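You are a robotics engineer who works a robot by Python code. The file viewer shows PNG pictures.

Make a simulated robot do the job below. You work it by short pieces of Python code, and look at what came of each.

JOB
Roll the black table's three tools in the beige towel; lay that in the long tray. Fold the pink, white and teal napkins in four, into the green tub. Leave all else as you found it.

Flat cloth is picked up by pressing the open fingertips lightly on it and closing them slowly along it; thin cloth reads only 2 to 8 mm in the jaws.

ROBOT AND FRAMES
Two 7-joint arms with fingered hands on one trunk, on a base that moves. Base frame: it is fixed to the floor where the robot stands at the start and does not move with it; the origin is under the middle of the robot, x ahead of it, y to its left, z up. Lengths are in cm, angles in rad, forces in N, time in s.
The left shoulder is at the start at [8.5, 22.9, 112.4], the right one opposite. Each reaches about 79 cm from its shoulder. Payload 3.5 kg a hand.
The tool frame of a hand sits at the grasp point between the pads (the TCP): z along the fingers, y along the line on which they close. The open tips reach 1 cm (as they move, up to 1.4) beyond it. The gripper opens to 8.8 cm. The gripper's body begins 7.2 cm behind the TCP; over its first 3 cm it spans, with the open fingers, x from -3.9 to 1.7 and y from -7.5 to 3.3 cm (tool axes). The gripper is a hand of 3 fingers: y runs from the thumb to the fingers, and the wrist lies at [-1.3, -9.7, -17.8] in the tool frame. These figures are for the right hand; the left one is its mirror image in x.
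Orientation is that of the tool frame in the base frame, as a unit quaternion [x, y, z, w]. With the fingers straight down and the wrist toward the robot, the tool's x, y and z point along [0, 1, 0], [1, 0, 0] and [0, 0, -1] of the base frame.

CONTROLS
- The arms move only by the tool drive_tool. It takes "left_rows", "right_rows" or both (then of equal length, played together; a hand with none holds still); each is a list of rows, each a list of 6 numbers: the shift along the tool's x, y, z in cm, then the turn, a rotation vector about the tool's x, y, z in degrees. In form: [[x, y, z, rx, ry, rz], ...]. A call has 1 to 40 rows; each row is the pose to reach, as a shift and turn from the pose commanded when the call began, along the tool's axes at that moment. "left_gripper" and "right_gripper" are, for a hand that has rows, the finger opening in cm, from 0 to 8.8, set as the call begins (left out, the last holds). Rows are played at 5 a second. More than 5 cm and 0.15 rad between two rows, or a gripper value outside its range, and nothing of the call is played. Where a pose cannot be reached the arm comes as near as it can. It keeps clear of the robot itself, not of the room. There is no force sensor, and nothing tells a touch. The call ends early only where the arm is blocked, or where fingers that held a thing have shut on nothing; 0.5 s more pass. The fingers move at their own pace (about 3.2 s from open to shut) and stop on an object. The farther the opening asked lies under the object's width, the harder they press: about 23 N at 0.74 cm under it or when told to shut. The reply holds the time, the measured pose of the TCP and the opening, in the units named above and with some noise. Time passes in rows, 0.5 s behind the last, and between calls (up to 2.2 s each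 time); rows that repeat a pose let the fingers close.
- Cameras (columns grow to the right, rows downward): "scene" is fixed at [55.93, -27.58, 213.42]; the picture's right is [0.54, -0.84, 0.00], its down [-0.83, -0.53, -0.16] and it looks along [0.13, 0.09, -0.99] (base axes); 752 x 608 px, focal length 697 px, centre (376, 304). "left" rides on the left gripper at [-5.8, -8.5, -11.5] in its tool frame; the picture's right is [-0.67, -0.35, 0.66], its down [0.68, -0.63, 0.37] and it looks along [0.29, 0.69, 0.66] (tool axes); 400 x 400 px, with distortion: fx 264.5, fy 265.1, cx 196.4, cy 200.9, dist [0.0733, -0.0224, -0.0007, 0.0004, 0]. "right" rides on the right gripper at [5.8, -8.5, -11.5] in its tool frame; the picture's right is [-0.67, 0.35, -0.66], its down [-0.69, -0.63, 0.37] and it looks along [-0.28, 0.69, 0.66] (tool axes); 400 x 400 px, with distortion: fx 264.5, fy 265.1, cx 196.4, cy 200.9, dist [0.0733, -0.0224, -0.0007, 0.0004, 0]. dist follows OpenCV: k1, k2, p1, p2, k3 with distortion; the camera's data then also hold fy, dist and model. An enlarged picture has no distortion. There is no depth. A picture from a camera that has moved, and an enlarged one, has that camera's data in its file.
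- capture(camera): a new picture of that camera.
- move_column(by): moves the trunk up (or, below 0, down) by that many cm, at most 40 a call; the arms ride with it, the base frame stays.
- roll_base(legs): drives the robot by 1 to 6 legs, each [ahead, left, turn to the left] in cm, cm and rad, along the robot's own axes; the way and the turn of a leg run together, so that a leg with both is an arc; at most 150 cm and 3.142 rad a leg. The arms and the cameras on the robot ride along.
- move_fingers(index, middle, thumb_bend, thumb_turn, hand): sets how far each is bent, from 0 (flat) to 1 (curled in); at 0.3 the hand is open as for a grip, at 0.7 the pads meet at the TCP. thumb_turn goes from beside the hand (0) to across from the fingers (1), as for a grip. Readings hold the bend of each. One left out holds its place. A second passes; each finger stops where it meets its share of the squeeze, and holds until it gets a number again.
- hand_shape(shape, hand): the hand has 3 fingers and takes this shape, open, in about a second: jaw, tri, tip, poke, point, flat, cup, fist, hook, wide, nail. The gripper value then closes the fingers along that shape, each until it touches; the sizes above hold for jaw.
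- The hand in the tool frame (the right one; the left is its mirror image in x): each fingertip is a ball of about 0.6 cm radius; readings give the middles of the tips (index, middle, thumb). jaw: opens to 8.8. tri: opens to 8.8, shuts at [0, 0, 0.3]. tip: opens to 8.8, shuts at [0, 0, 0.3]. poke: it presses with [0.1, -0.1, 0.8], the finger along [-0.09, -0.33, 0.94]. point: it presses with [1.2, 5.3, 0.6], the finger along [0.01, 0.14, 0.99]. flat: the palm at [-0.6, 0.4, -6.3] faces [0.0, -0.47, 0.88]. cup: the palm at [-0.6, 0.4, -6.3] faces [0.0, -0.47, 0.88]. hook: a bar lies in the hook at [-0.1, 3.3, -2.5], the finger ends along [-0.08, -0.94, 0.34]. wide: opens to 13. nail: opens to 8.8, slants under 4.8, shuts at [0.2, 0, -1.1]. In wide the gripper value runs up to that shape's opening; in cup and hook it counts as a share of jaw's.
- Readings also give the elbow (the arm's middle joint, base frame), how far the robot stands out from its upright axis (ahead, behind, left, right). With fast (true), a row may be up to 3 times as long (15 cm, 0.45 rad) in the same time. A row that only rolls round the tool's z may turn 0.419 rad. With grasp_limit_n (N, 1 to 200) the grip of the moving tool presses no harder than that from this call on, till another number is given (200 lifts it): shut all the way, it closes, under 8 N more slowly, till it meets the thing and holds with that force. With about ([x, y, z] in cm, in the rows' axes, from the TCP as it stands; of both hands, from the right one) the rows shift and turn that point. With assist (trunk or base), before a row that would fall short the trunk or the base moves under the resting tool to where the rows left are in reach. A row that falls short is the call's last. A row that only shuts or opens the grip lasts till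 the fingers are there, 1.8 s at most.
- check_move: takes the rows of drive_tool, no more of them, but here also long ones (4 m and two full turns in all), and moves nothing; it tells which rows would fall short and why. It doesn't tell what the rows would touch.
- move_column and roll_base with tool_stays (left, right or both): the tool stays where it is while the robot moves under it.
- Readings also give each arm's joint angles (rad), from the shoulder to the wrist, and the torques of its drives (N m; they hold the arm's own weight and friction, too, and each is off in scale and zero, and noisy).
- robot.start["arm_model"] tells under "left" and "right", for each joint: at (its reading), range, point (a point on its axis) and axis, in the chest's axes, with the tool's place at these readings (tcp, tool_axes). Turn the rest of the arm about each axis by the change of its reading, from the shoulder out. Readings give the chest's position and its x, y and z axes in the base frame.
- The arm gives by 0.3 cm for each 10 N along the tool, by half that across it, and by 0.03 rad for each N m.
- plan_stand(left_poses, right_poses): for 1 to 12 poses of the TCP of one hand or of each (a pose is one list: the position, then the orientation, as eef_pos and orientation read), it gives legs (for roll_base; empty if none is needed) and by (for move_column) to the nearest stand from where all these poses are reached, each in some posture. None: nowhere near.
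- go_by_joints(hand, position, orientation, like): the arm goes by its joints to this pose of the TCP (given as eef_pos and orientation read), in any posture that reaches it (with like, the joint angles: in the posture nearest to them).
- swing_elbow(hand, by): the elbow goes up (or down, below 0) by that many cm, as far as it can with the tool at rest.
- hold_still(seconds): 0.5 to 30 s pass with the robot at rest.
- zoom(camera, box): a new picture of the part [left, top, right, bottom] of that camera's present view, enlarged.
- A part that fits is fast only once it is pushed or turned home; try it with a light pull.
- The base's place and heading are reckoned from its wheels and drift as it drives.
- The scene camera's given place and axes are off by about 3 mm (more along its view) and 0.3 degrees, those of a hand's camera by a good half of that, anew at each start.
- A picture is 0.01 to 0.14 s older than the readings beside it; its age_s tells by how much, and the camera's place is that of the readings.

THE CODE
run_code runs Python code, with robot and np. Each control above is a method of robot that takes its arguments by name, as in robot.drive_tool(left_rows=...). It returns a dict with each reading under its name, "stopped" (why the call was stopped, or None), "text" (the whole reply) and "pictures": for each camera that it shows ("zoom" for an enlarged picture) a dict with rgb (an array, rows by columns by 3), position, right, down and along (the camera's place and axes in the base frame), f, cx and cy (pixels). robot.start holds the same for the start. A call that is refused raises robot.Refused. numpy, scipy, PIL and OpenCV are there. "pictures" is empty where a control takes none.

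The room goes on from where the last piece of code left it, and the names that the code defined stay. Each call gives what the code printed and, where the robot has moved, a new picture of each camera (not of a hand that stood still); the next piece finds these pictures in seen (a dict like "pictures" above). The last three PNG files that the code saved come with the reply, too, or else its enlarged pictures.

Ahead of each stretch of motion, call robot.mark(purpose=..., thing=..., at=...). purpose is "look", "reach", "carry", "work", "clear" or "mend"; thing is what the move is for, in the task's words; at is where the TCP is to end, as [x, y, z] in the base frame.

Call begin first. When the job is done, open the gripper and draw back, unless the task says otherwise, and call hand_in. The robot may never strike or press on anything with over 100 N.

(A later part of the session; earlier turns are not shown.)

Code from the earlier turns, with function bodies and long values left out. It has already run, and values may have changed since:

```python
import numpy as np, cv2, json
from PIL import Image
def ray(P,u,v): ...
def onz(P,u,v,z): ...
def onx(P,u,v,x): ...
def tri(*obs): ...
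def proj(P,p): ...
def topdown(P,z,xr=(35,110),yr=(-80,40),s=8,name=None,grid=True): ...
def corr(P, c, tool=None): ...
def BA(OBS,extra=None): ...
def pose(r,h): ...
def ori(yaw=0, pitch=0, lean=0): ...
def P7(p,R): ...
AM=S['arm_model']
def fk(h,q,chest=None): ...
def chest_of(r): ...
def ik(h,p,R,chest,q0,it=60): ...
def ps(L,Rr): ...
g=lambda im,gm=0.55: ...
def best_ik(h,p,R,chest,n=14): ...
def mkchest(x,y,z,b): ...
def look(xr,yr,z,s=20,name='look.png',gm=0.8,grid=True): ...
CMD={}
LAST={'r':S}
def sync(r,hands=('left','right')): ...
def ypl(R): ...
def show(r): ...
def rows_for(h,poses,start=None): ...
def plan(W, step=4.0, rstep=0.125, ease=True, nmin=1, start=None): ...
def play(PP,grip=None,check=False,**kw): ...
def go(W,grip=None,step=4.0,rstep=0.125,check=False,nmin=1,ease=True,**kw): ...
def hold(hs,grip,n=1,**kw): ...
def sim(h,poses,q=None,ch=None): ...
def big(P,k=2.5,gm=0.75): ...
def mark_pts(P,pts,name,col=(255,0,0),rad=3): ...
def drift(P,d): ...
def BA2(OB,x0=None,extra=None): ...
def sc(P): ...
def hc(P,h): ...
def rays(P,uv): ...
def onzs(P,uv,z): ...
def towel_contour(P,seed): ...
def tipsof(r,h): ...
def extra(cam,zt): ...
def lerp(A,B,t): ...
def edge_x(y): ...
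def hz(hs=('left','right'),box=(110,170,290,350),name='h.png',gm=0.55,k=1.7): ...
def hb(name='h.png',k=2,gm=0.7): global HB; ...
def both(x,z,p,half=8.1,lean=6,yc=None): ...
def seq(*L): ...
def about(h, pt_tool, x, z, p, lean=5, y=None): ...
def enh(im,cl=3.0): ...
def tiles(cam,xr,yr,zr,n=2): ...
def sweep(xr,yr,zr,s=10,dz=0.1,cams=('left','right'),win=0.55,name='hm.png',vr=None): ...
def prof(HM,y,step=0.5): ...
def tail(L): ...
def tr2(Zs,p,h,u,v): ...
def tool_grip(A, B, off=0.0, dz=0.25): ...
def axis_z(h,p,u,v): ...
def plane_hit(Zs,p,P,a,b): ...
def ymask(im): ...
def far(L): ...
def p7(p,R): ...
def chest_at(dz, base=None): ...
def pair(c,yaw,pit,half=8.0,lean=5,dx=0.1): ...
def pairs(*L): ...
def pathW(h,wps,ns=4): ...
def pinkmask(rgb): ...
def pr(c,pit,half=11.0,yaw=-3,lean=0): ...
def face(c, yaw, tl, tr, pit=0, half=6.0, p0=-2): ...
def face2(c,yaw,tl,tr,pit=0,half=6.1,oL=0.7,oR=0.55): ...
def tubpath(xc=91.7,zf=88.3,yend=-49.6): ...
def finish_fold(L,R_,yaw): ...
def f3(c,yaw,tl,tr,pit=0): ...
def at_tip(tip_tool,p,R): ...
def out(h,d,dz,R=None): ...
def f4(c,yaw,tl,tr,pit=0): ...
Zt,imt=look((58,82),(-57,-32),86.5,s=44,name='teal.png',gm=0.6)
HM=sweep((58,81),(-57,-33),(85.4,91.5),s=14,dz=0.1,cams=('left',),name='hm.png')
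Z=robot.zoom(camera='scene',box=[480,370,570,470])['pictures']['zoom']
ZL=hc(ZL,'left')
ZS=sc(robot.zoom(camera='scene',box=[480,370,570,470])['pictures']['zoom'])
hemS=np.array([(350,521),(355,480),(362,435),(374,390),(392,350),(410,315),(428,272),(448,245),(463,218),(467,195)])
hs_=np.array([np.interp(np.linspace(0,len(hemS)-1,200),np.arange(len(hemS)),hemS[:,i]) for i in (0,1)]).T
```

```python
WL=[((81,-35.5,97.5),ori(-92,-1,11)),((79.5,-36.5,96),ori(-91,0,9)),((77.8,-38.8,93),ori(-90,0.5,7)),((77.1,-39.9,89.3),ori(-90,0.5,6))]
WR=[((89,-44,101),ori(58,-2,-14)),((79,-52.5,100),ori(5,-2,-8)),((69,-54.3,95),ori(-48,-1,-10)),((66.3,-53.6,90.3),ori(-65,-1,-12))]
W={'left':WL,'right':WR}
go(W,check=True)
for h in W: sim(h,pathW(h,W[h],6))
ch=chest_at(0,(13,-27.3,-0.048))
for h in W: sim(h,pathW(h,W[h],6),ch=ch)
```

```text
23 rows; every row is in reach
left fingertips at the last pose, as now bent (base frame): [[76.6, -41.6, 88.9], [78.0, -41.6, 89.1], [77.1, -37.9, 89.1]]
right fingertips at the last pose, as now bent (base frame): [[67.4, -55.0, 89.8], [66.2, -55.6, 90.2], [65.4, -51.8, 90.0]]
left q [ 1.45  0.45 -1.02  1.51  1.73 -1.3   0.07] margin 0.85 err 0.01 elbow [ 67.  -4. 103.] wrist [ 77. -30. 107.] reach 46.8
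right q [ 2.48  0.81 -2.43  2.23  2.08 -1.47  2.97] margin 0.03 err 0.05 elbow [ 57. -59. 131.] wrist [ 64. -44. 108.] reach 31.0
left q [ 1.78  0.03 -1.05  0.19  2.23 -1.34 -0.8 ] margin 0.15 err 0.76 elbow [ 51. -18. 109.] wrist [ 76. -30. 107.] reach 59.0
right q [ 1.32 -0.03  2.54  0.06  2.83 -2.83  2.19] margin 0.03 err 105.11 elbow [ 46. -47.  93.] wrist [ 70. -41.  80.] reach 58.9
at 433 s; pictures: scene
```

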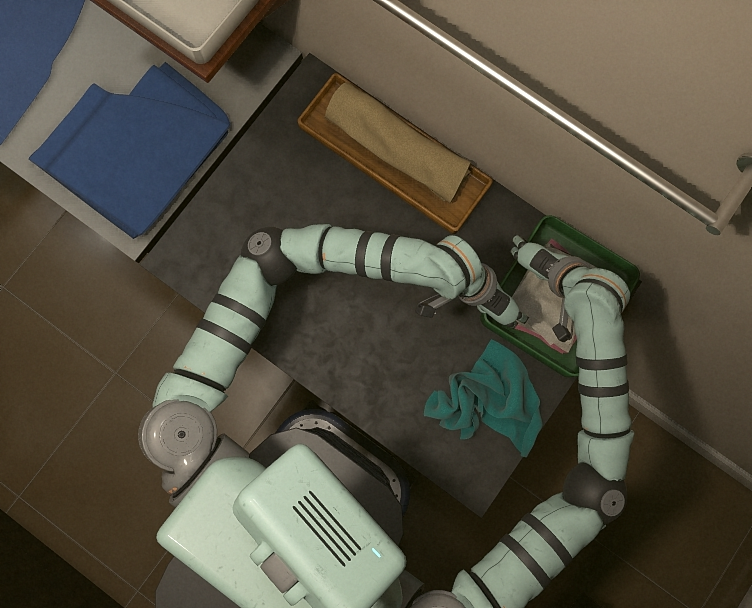

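```python
def simfrom(h,start,wps,ch,q=None,ns=6):
    out=[];A=start
    for B in wps:
        B=(np.array(B[0],float),B[1])
        for t in np.linspace(0,1,ns+1)[1:]: out.append(lerp(A,B,t))
        A=B
    return sim(h,out,q=q,ch=ch)
print(LAST['r']['robot x, y, heading'])
for d in (10,12,14):
    sh=np.array([-d*np.cos(-0.048),-d*np.sin(-0.048),0]); ch=chest_at(0,(27+sh[0],-28+sh[1],-0.048)); print('back',d)
    simfrom('left',(CMD['left'][0]+sh,CMD['left'][1]),[((75,-38,95),ori(-90,0,13)),((77.1,-39.9,86.8),ori(-90,0.5,13))],ch)
    for yw,ln in ((-60,0),(-60,-10),(-70,-5)):
        simfrom('right',(CMD['right'][0]+sh,CMD['right'][1]),[((77,-45,100),ori(50,-2,-12)),((72,-53,98),ori(0,-2,-6)),((66.3,-53.6,87),ori(yw,-1,ln))],ch)
```

```text
[27.02, -28.02, -0.048]
back 10
left q [ 1.48  0.29 -0.95  1.03  1.7  -1.22 -0.37] margin 0.69 err 0.03 elbow [ 56.  -8. 103.] wrist [ 74. -30. 104.] reach 54.0
right q [ 1.82  1.08 -1.77  2.03  1.76 -1.94  2.97] margin 0.03 err 0.93 elbow [ 49. -69. 117.] wrist [ 60. -46. 105.] reach 35.9
right q [ 1.76  1.01 -1.68  1.9   1.96 -2.15  2.97] margin 0.03 err 0.04 elbow [ 50. -68. 115.] wrist [ 63. -44. 105.] reach 38.8
right q [ 2.14  0.88 -2.18  1.88  1.98 -1.66  2.97] margin 0.03 err 0.28 elbow [ 51. -62. 123.] wrist [ 63. -44. 105.] reach 39.2
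back 12
left q [ 1.52  0.24 -0.93  0.87  1.74 -1.22 -0.48] margin 0.64 err 0.01 elbow [ 54. -10. 103.] wrist [ 74. -30. 104.] reach 55.7
right q [ 1.65  1.07 -1.54  1.95  1.77 -2.09  2.97] margin 0.03 err 0.20 elbow [ 47. -70. 113.] wrist [ 60. -46. 105.] reach 37.8
right q [ 1.69  0.98 -1.58  1.82  1.95 -2.22  2.93] margin 0.07 err 0.01 elbow [ 49. -67. 113.] wrist [ 63. -44. 105.] reach 40.7
right q [ 2.    0.92 -2.    1.8   1.98 -1.83  2.97] margin 0.03 err 0.22 elbow [ 49. -64. 120.] wrist [ 63. -44. 105.] reach 41.0
back 14
left q [ 1.57  0.16 -0.89  0.65  1.79 -1.22 -0.63] margin 0.56 err 0.02 elbow [ 52. -12. 104.] wrist [ 74. -30. 104.] reach 57.5
right q [ 1.6   1.04 -1.47  1.86  1.74 -2.11  2.92] margin 0.08 err 0.01 elbow [ 45. -69. 112.] wrist [ 60. -46. 105.] reach 39.8
right q [ 1.68  0.95 -1.56  1.72  1.92 -2.2   2.86] margin 0.15 err 0.01 elbow [ 47. -67. 113.] wrist [ 63. -44. 105.] reach 42.6
right q [ 1.85  0.93 -1.8   1.71  1.97 -2.    2.97] margin 0.03 err 0.13 elbow [ 47. -65. 117.] wrist [ 63. -44. 105.] reach 42.9
at 433 s; pictures: none, as the robot has not moved
```

```python
robot.mark(purpose='reach',thing='teal napkin',at=[77.1,-39.9,86.8])
W={'left':[((80.5,-36,97),ori(-91,-1,14)),((77.5,-38,94.5),ori(-90,0.5,16))],
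   'right':[((90,-44,100),ori(55,-2,-15)),((83,-53.5,98),ori(5,-2,-8))]}
r=go(W,grip={'left':3.4,'right':3.6},rstep=0.135); show(r)
r=robot.roll_base(legs=[[-14,0,0]],tool_stays='left'); sync(r); show(r); print(r['robot x, y, heading'])
Zs,im=look((58,106),(-60,-30),87.5,s=24,name='look.png')
hb()
```

```text
t 437.1 stopped None
  left [ 77.42 -37.99  94.47] [-90.2   0.5  15.7] w 3.45 elbow [67.1, -1.0, 105.9] q [ 1.51  0.56 -0.99  1.7   1.65 -1.35  0.17]
  right [ 82.94 -53.45  98.04] [ 4.9 -2.  -7.8] w 3.5 elbow [53.7, -75.1, 114.1] q [ 1.54  1.28 -1.11  1.96  1.53 -1.53  1.37]
t 440.6 stopped None
  left [ 78.05 -37.79  94.4 ] [-89.6   0.5  15.9] w 3.45 elbow [53.5, -8.3, 107.4] q [ 1.63  0.32 -0.87  0.89  1.81 -1.33 -0.44]
  right [ 69.58 -52.47  97.93] [ 5.2 -2.2 -7.8] w 3.5 elbow [40.4, -74.2, 114.1] q [ 1.54  1.28 -1.11  1.96  1.53 -1.54  1.38]
[13.42, -27.31, -0.049]
at 441 s; pictures: scene, right, left, look.png, h.png
```

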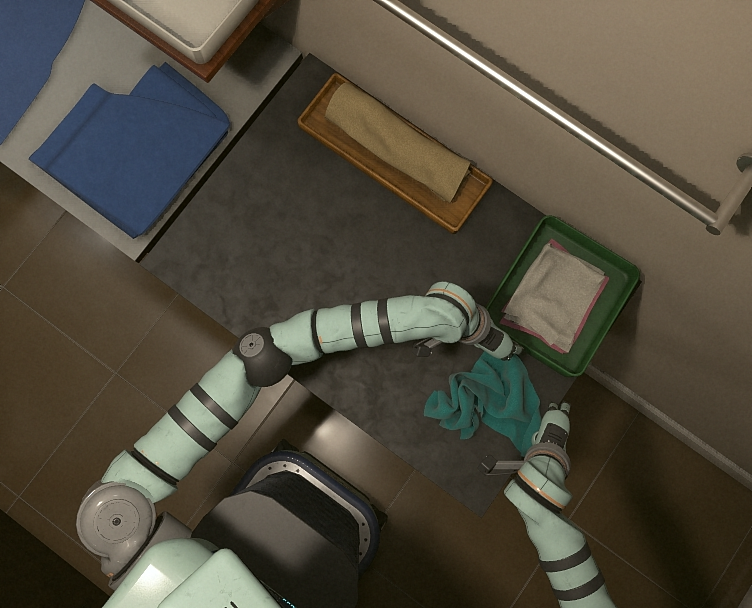

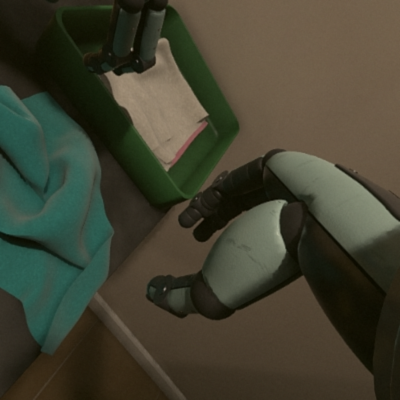

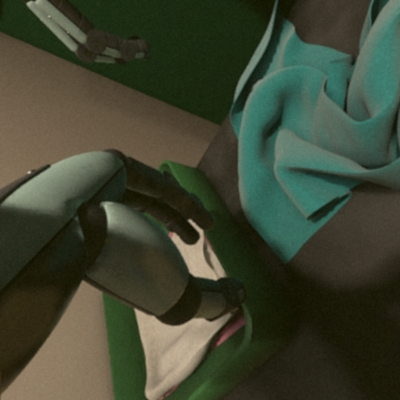

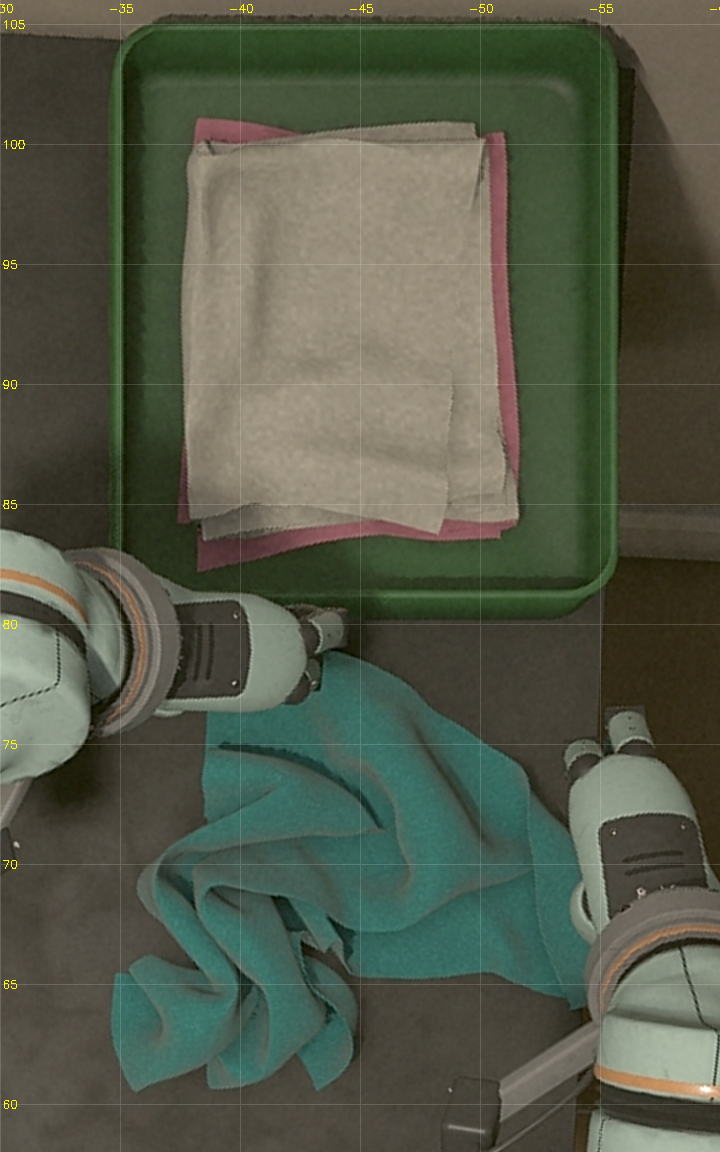

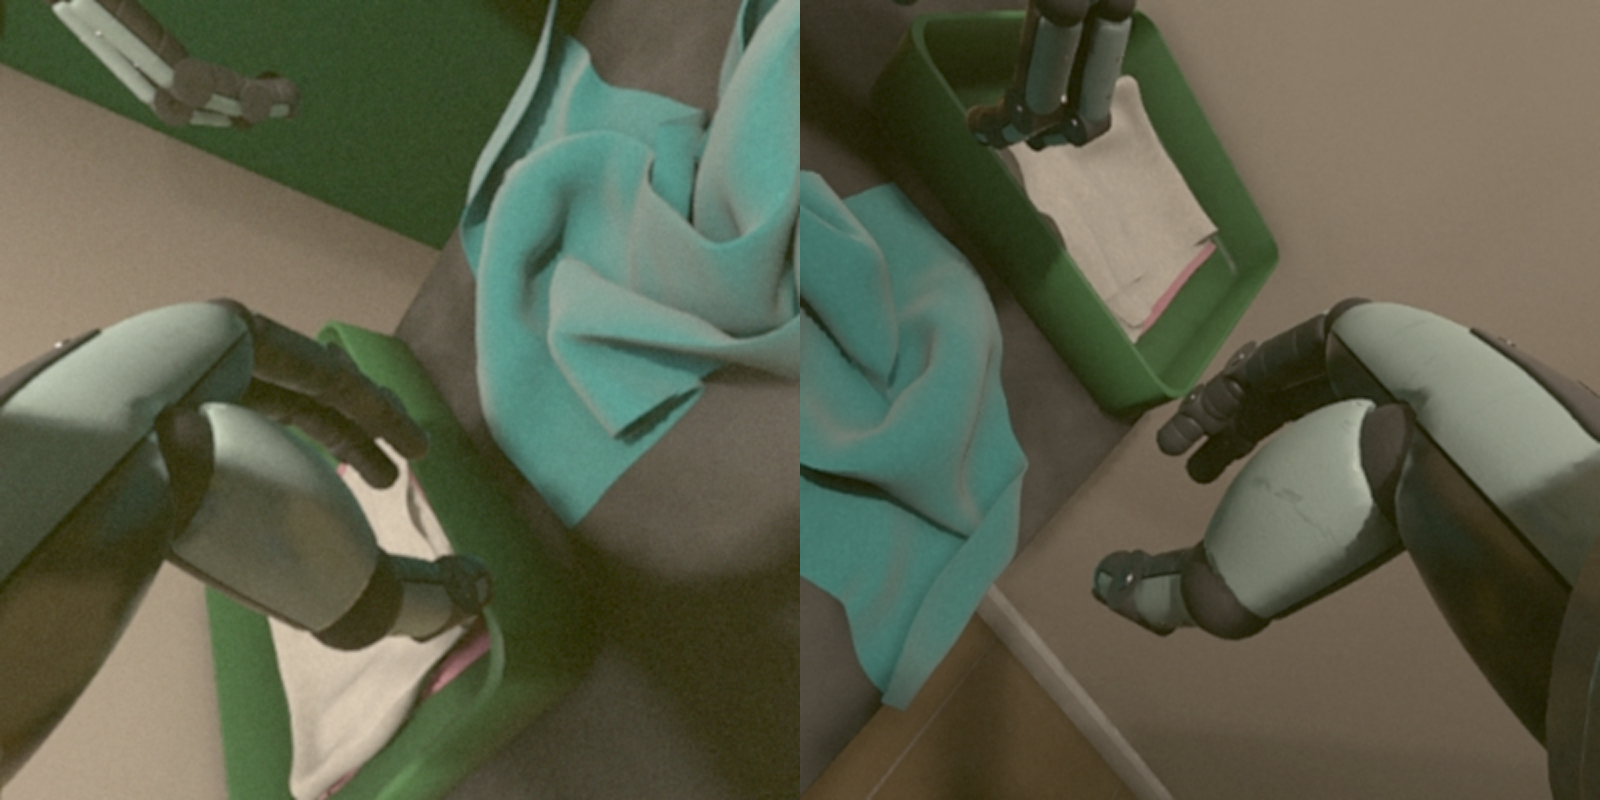

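```python
print('A',tri((HB['left'],573,526),(HB['right'],95,183)))
print('A on table L',onz(HB['left'],573,526,85.85).round(2),'R',onz(HB['right'],95,183,85.85).round(2))
print('A scene',onz(Zt,*proj(Zt,[[82-128/44,-32-293/44,86.5]])[0],85.85).round(2))
print('B',tri((HB['right'],83,704),(ZS,350,521)))
print('B2',tri((HB['right'],105,710),(ZS,387,531)))
print('bend',tri((HB['right'],227,468),(HB['left'],460,222)))
for u,v in [(92,675),(110,630),(135,585),(165,545),(200,500)]:
    res=[tri((ZS,a,b),(HB['right'],u,v)) for a,b in hs_]; k=int(np.argmin([sum(x[1]) for x in res])); print((u,v),hs_[k].round(0),res[k])
print('small ridge',tri((HB['right'],44,598),(ZS,284,411)), tri((HB['left'],587,48),(HB['right'],44,598)))
```

```text
A (array([ 79.26, -38.47,  85.93]), [0.06, 0.06])
A on table L [ 79.23 -38.47  85.85] R [ 79.41 -38.45  85.85]
A scene [ 79.21 -38.72  85.85]
B (array([ 64.  , -53.61,  88.1 ]), [0.13, 0.13])
B2 (array([ 64.49, -54.96,  86.57]), [0.2, 0.2])
bend (array([ 73.23, -51.6 ,  88.13]), [0.03, 0.03])
(92, 675) [355. 482.] (array([ 64.99, -53.43,  87.2 ]), [0.0, 0.0])
(110, 630) [362. 433.] (array([ 66.34, -52.96,  86.87]), [0.0, 0.0])
(135, 585) [380. 376.] (array([ 68.1 , -52.65,  86.37]), [0.0, 0.0])
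(165, 545) [409. 317.] (array([ 70.07, -52.55,  86.03]), [0.0, 0.0])
(200, 500) [458. 228.] (array([ 73.33, -52.71,  84.56]), [0.0, 0.0])
small ridge (array([ 65.6 , -50.48,  87.47]), [0.09, 0.09]) (array([ 65.46, -50.28,  87.92]), [0.04, 0.04])
at 441 s; pictures: none, as the robot has not moved
```

```python
W={'left':[((77.6,-39.0,92),ori(-90,0.5,16)),((77.4,-39.6,89.5),ori(-90,0.5,15)),((77.4,-39.7,87.6),ori(-90,0.5,14))],
   'right':[((67.6,-53.5,95),ori(-35,-1,-8)),((66.6,-53.8,91.3),ori(-60,-1,-8)),((66.5,-53.8,88.7),ori(-62,-1,-8))]}
r=go(W,grip={'right':4.0},rstep=0.135); show(r)
for h in W: print(h,tipsof(r,h).round(2))
hb()
Zs,im=look((58,84),(-60,-30),87,s=26,name='look.png')
```

```text
t 443.7 stopped None
  left [ 77.35 -39.62  87.67] [-90.1   0.2  14.1] w 3.45 elbow [52.6, -10.5, 104.2] q [ 1.55  0.21 -0.88  0.78  1.75 -1.23 -0.55]
  right [ 66.45 -53.81  88.72] [-62.1  -1.   -8.2] w 3.86 elbow [46.8, -66.8, 115.2] q [ 1.76  0.99 -1.62  1.77  1.97 -2.17  2.9 ]
left [[ 76.94 -41.87  87.28]
 [ 78.29 -41.88  87.54]
 [ 77.37 -37.27  87.49]]
right [[ 67.96 -55.86  88.29]
 [ 66.8  -56.55  88.61]
 [ 65.27 -51.57  88.43]]
at 444 s; pictures: scene, right, left, h.png, look.png
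```

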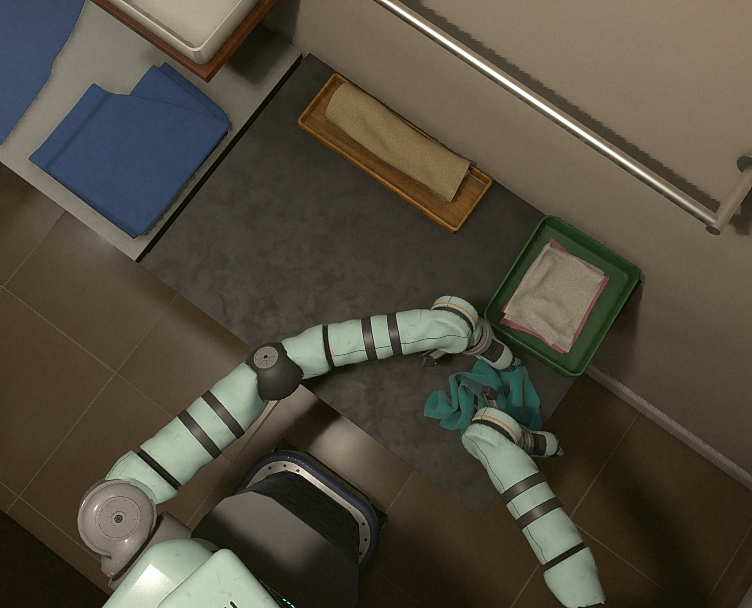

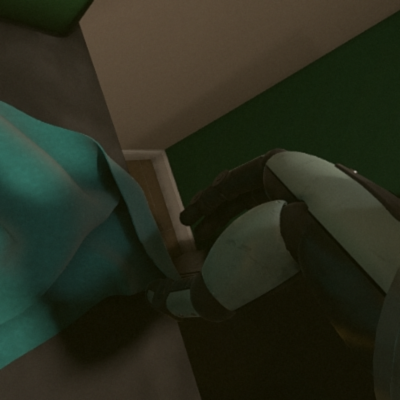

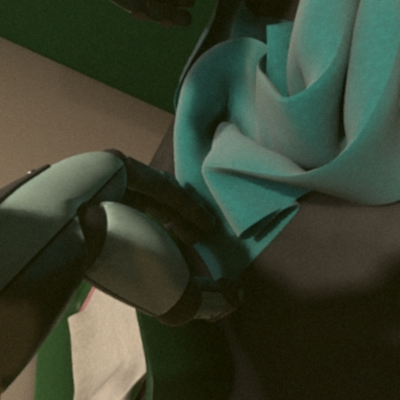

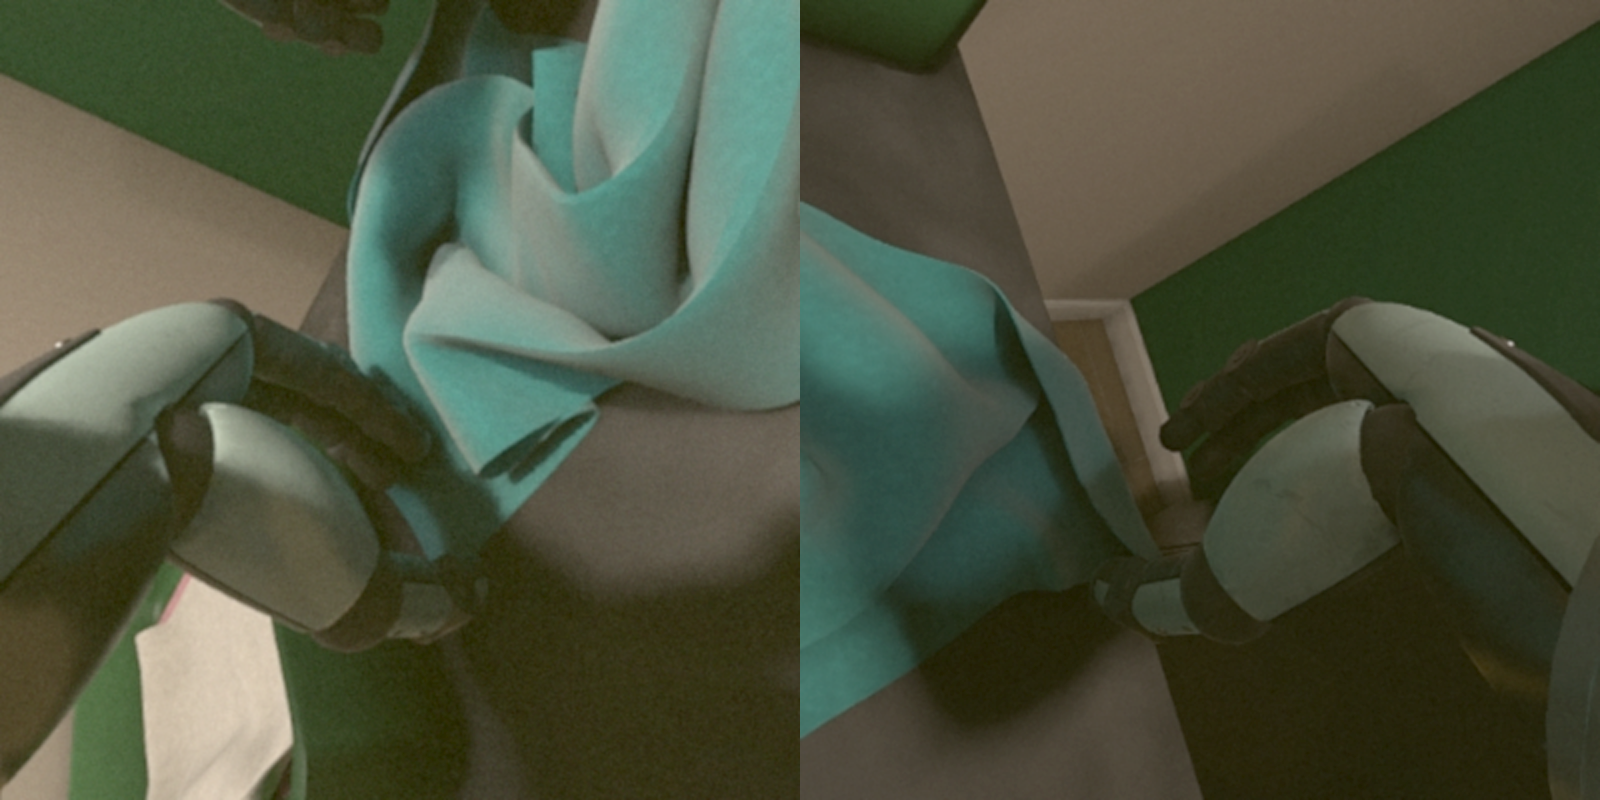

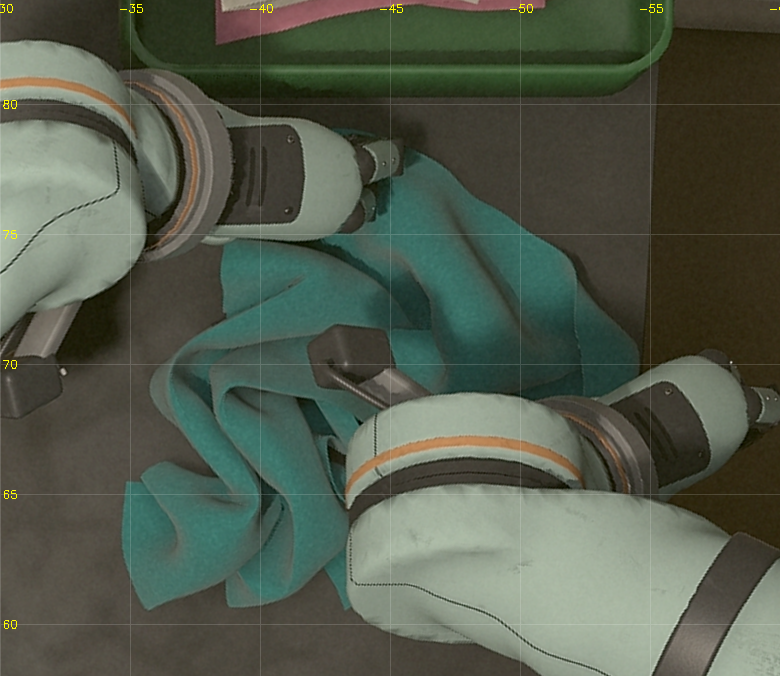

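```python
W={'left':[((77.4,-39.7,86.8),ori(-90,0.3,13))],'right':[((66.55,-53.8,87.1),ori(-62,-1,-8))]}
r=go(W,step=0.8)
r=hold(['left','right'],{'left':0,'right':0},n=1,grasp_limit_n=12); show(r)
for h in W: print(h,tipsof(r,h).round(2))
hb(gm=0.55)
```

```text
t 447.9 stopped None
  left [ 77.34 -39.62  87.03] [-90.1   0.2  13.3] w 0.0 elbow [52.5, -10.9, 104.0] q [ 1.55  0.2  -0.87  0.74  1.76 -1.23 -0.58]
  right [ 66.52 -53.82  87.16] [-62.1  -1.   -8.2] w 0.0 elbow [47.0, -66.7, 114.2] q [ 1.73  0.97 -1.62  1.75  1.92 -2.15  2.9 ]
left [[ 76.55 -39.35  86.67]
 [ 78.4  -39.33  86.9 ]
 [ 77.53 -39.69  86.79]]
right [[ 66.69 -53.9   86.81]
 [ 65.62 -54.17  86.9 ]
 [ 66.01 -53.23  86.86]]
at 448 s; pictures: scene, right, left, h.png
```

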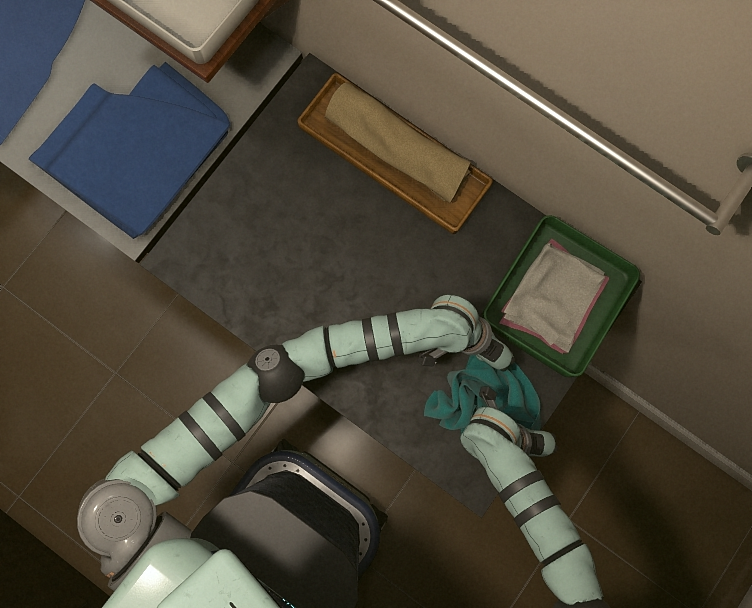

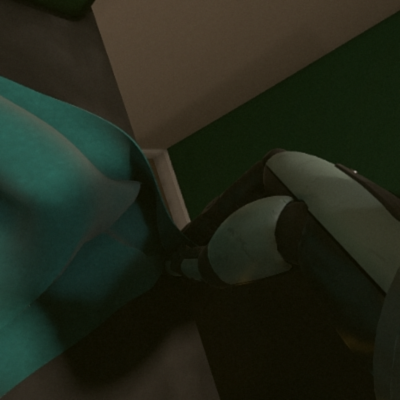

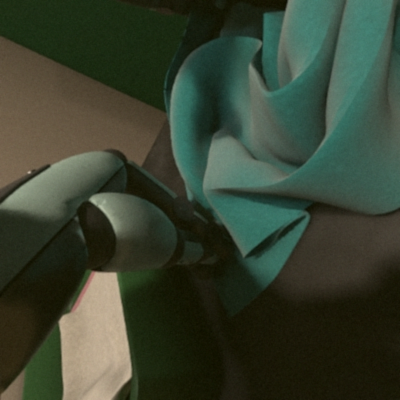

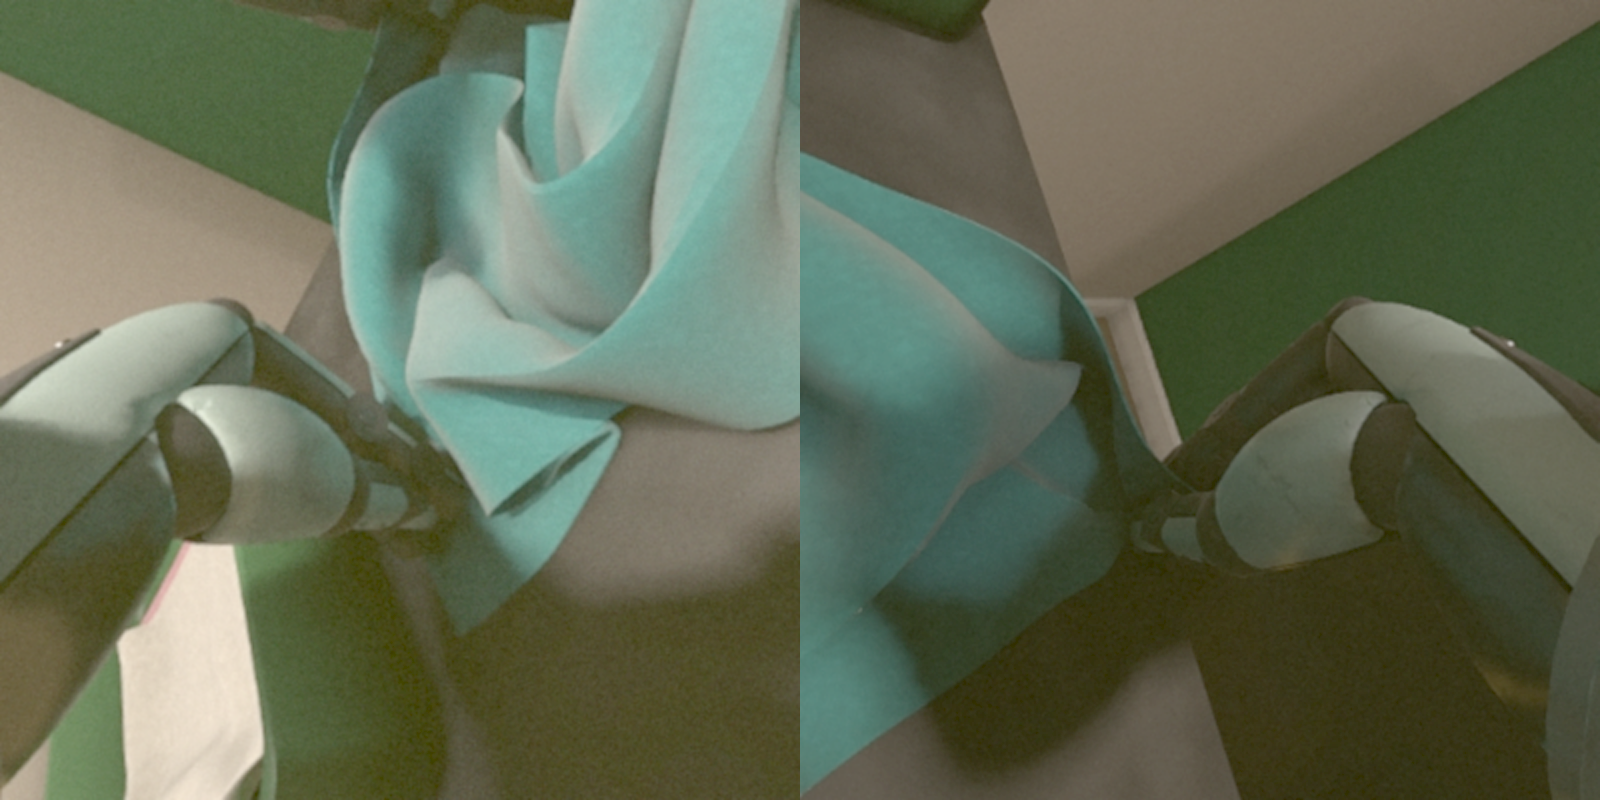

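```python
robot.mark(purpose='work',thing='teal napkin',at=[80.5,-22.5,86.8])
W={'left':[((77.4,-33,86.8),ori(-91,0.3,13)),((78.7,-27,86.8),ori(-94,0.3,13)),((80.5,-22.5,86.8),ori(-97,0.3,13))],
   'right':[((68,-49.5,89.3),ori(-50,-3,-6)),((71.5,-44,90.7),ori(-35,-6,-3)),((75,-40.2,91),ori(-20,-10,0))]}
for h in W: sim(h,pathW(h,W[h]))
r=go(W,step=1.8); show(r)
hb(gm=0.6)
Zs,im=look((56,90),(-56,-10),86.5,s=22,name='look.png',gm=0.65)
```

```text
left q [ 1.41  0.5  -0.74  0.82  2.01 -1.49 -0.87] margin 0.63 err 0.03 elbow [ 53.  -1. 103.] wrist [ 79. -13. 104.] reach 56.1
right q [ 1.65  0.78 -1.38  1.68  1.29 -1.75  2.19] margin 0.15 err 0.03 elbow [ 50. -62. 111.] wrist [ 63. -37. 107.] reach 43.6
t 451.8 stopped None
  left [ 80.4  -22.33  87.05] [-96.8   0.3  13.3] w 0.0 elbow [52.6, 0.3, 102.8] q [ 1.39  0.53 -0.75  0.88  2.01 -1.48 -0.84]
  right [ 74.94 -40.21  91.05] [-20.2 -10.1  -0. ] w 0.0 elbow [49.4, -62.5, 110.8] q [ 1.64  0.78 -1.38  1.7   1.29 -1.78  2.21]
at 452 s; pictures: scene, right, left, h.png, look.png
```

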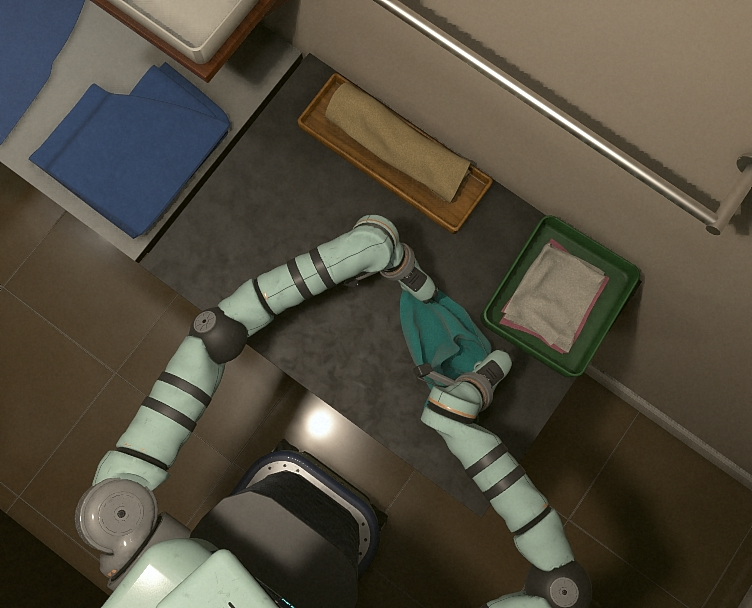

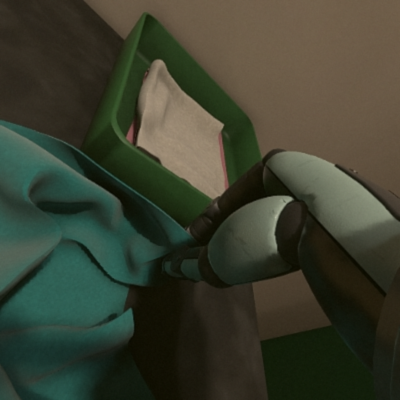

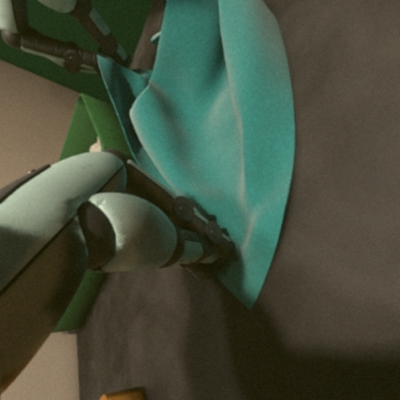

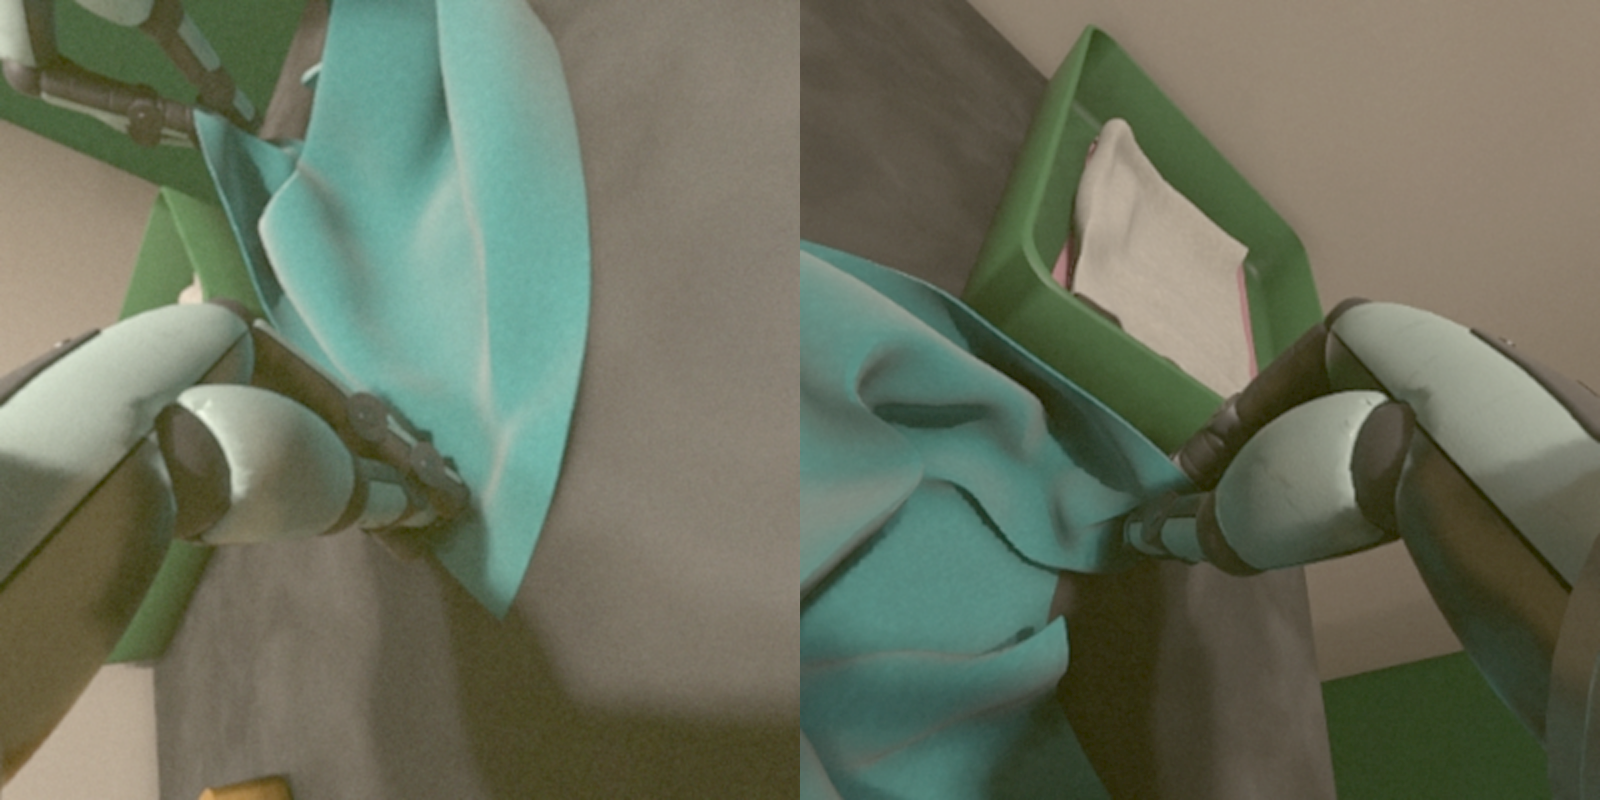

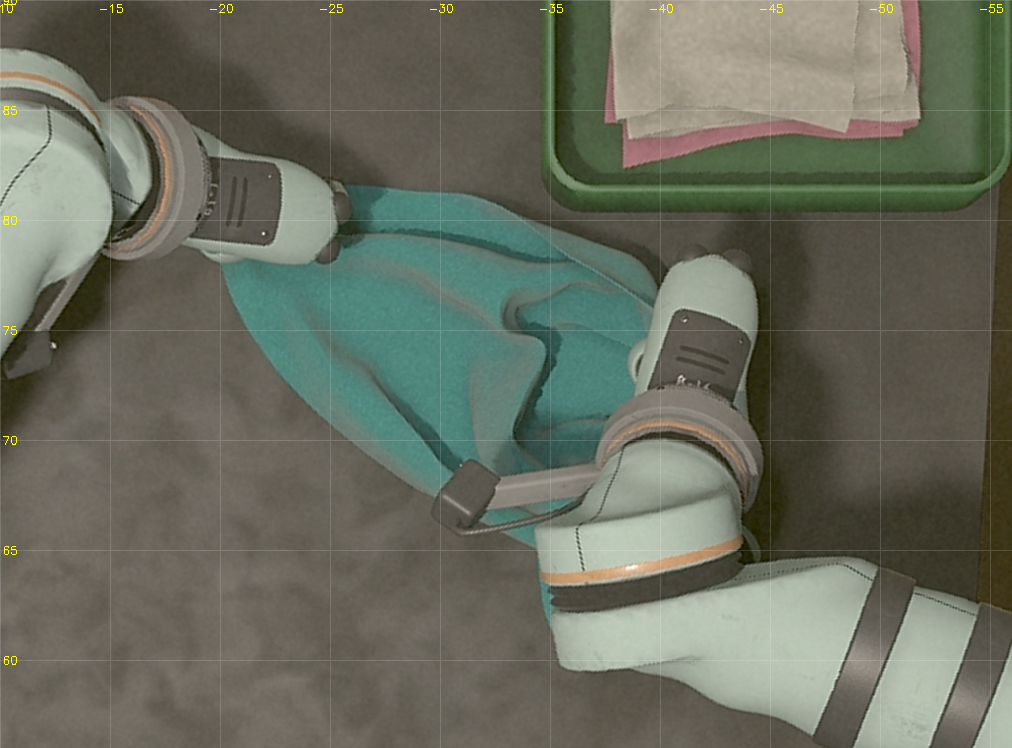

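```python
for nm,(u,v) in dict(A=(502,618),ab=(432,552),ab2=(300,345),l1=(540,520),l2=(575,400),l3=(590,280),r1=(495,450),r2=(485,300)).items(): print(nm,onz(HB['left'],u,v,85.85).round(2))
HM=sweep((70,85),(-34,-15),(85.3,89.5),s=16,dz=0.1,cams=('left','right'),name='hm.png')
for y in (-21,-22,-23,-24,-25,-27): prof(HM,y,0.7)
hz(hs=('left',),box=(180,150,320,320),k=2.4,gm=0.7)
```

```text
A [ 81.01 -19.21  85.85]
ab [ 81.77 -22.1   85.85]
ab2 [ 81.92 -35.63  85.85]
l1 [ 78.48 -19.93  85.85]
l2 [ 75.71 -21.05  85.85]
l3 [ 73.22 -22.68  85.85]
r1 [ 78.1  -22.21  85.85]
r2 [ 75.06 -25.64  85.85]
y -21 70.1:88.2 70.8:89.5 71.4:89.5 72.1:89.4 74.2:86.0 74.9:86.0 75.6:86.1 76.2:86.1 76.9:86.0 78.3:87.1 79.0:87.1
y -22 71.4:89.5 72.1:86.0 72.8:86.0 73.5:86.0 74.2:86.0 74.9:86.0 75.6:86.0 76.2:86.0 77.6:87.0 78.3:86.9
y -23 70.8:86.1 71.4:86.0 72.1:86.0 72.8:86.0 73.5:86.0 74.2:86.0 74.9:85.9 75.6:87.4 76.2:87.3 76.9:87.3 77.6:87.2 78.3:87.0 81.1:88.9 84.5:85.9
y -24 70.1:86.1 70.8:86.0 71.4:86.0 72.1:86.0 72.8:86.0 73.5:86.0 77.6:87.1 84.5:86.0
y -25 70.1:86.0 70.8:86.0 71.4:86.0 72.1:86.0 72.8:86.0 74.2:87.9 81.8:87.0 84.5:85.8
y -27 70.1:88.5 70.8:88.4 71.4:88.3 72.1:88.2 77.6:89.1 78.3:86.9 79.0:86.6 83.1:86.2 83.8:86.2
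at 452 s; pictures: hm.png, h.png
```

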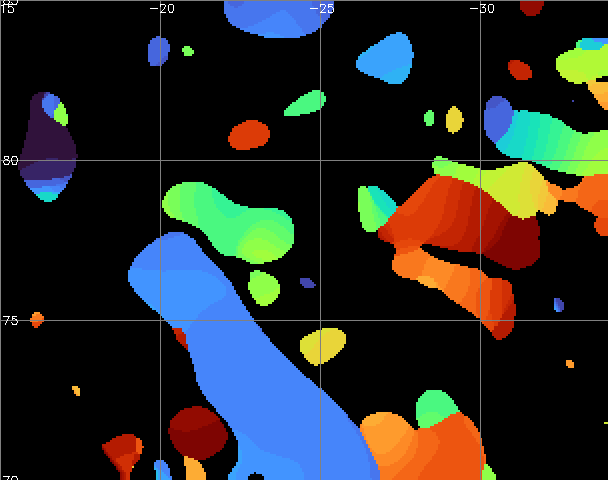

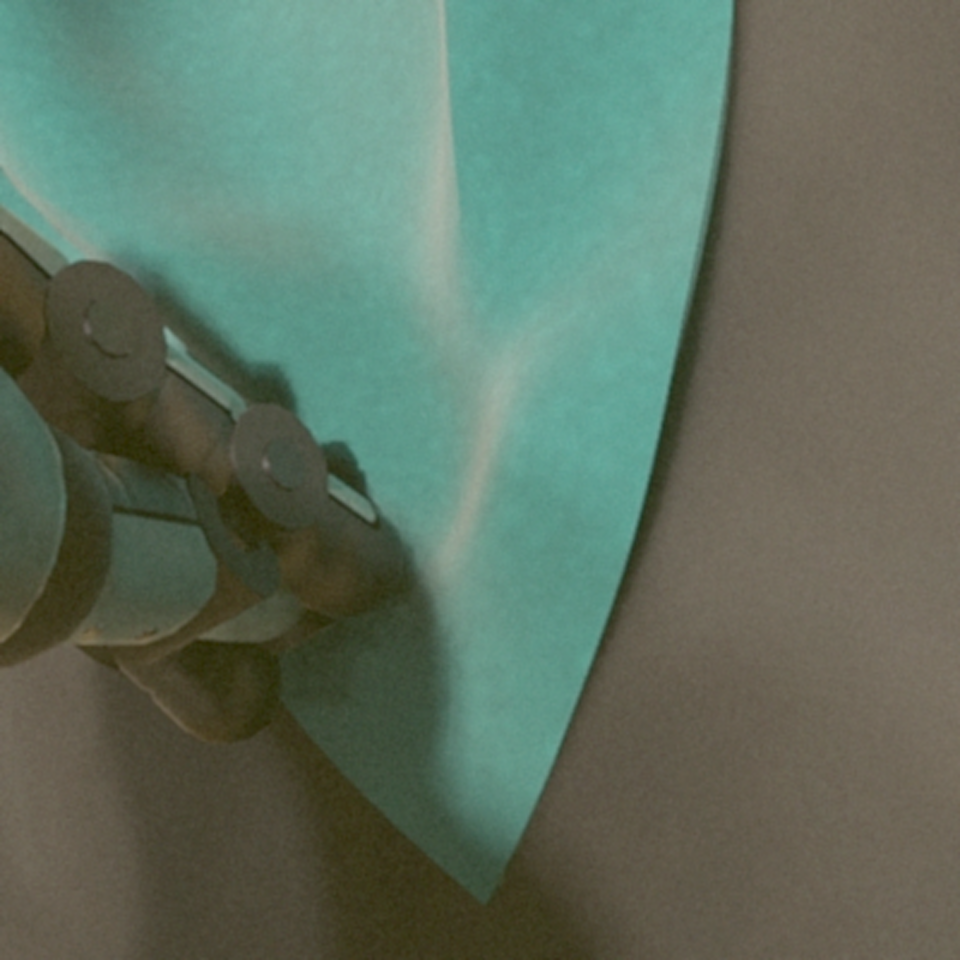

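```python
robot.mark(purpose='reach',thing='teal napkin',at=[79.0,-22.35,86.8])
W={'left':[((80.2,-22.0,88.8),ori(-90,0.3,12)),((79.6,-21.8,90.2),ori(-45,0.4,6)),((79.1,-22.2,89.4),ori(2,0.5,0)),((79.0,-22.35,87.9),ori(10,0.5,0))],
   'right':[((75,-40.3,91),ori(-18,-10,1)),((75.2,-40.7,91),ori(-8,-10,5)),((75.3,-41.1,91),ori(-1,-10,8)),((75.3,-41.2,91),ori(0,-10,8))]}
for h in W: sim(h,pathW(h,W[h]))
go(W,check=True,rstep=0.14)
```

```text
left q [ 1.5   0.6  -1.14  1.34  1.29 -1.68  1.8 ] margin 0.82 err 0.02 elbow [ 53.   1. 106.] wrist [ 69. -23. 106.] reach 49.5
right q [ 1.51  0.97 -1.29  1.76  1.11 -1.2   1.68] margin 0.75 err 0.02 elbow [ 46. -68. 110.] wrist [ 63. -45. 106.] reach 41.9
15 rows; every row is in reach
left fingertips at the last pose, as now bent (base frame): [[78.9, -23.1, 87.7], [78.5, -21.3, 87.6], [79.1, -22.2, 87.7]]
right fingertips at the last pose, as now bent (base frame): [[75.4, -41.0, 90.8], [75.2, -42.1, 90.5], [74.5, -41.4, 90.5]]
at 452 s; pictures: scene
```

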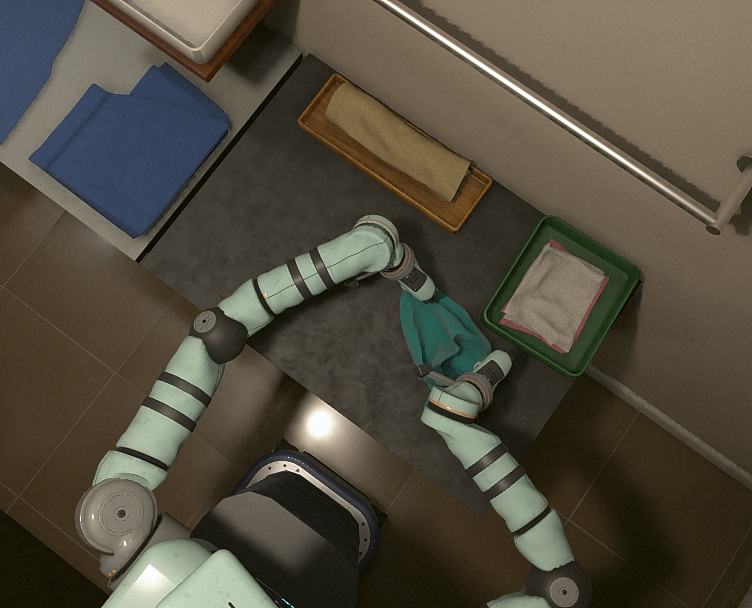

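```python
r=go(W,grip={'left':2.8},rstep=0.14,step=1.6); show(r)
print(tipsof(r,'left').round(2))
hb(gm=0.6)
Zs,im=look((66,88),(-46,-12),86,s=30,name='look.png',gm=0.65)
```

```text
t 456.0 stopped None
  left [ 78.91 -22.28  87.89] [ 9.9  0.4 -0. ] w 2.62 elbow [53.0, 1.4, 105.3] q [ 1.49  0.62 -1.11  1.38  1.29 -1.71  1.82]
  right [ 75.23 -41.26  91.02] [-0.2 -9.8  8.1] w 0.0 elbow [46.1, -68.5, 109.6] q [ 1.51  0.98 -1.27  1.78  1.12 -1.22  1.7 ]
[[ 80.79 -22.48  87.49]
 [ 80.75 -21.03  87.59]
 [ 76.76 -22.7   87.62]]
at 456 s; pictures: scene, right, left, h.png, look.png
```

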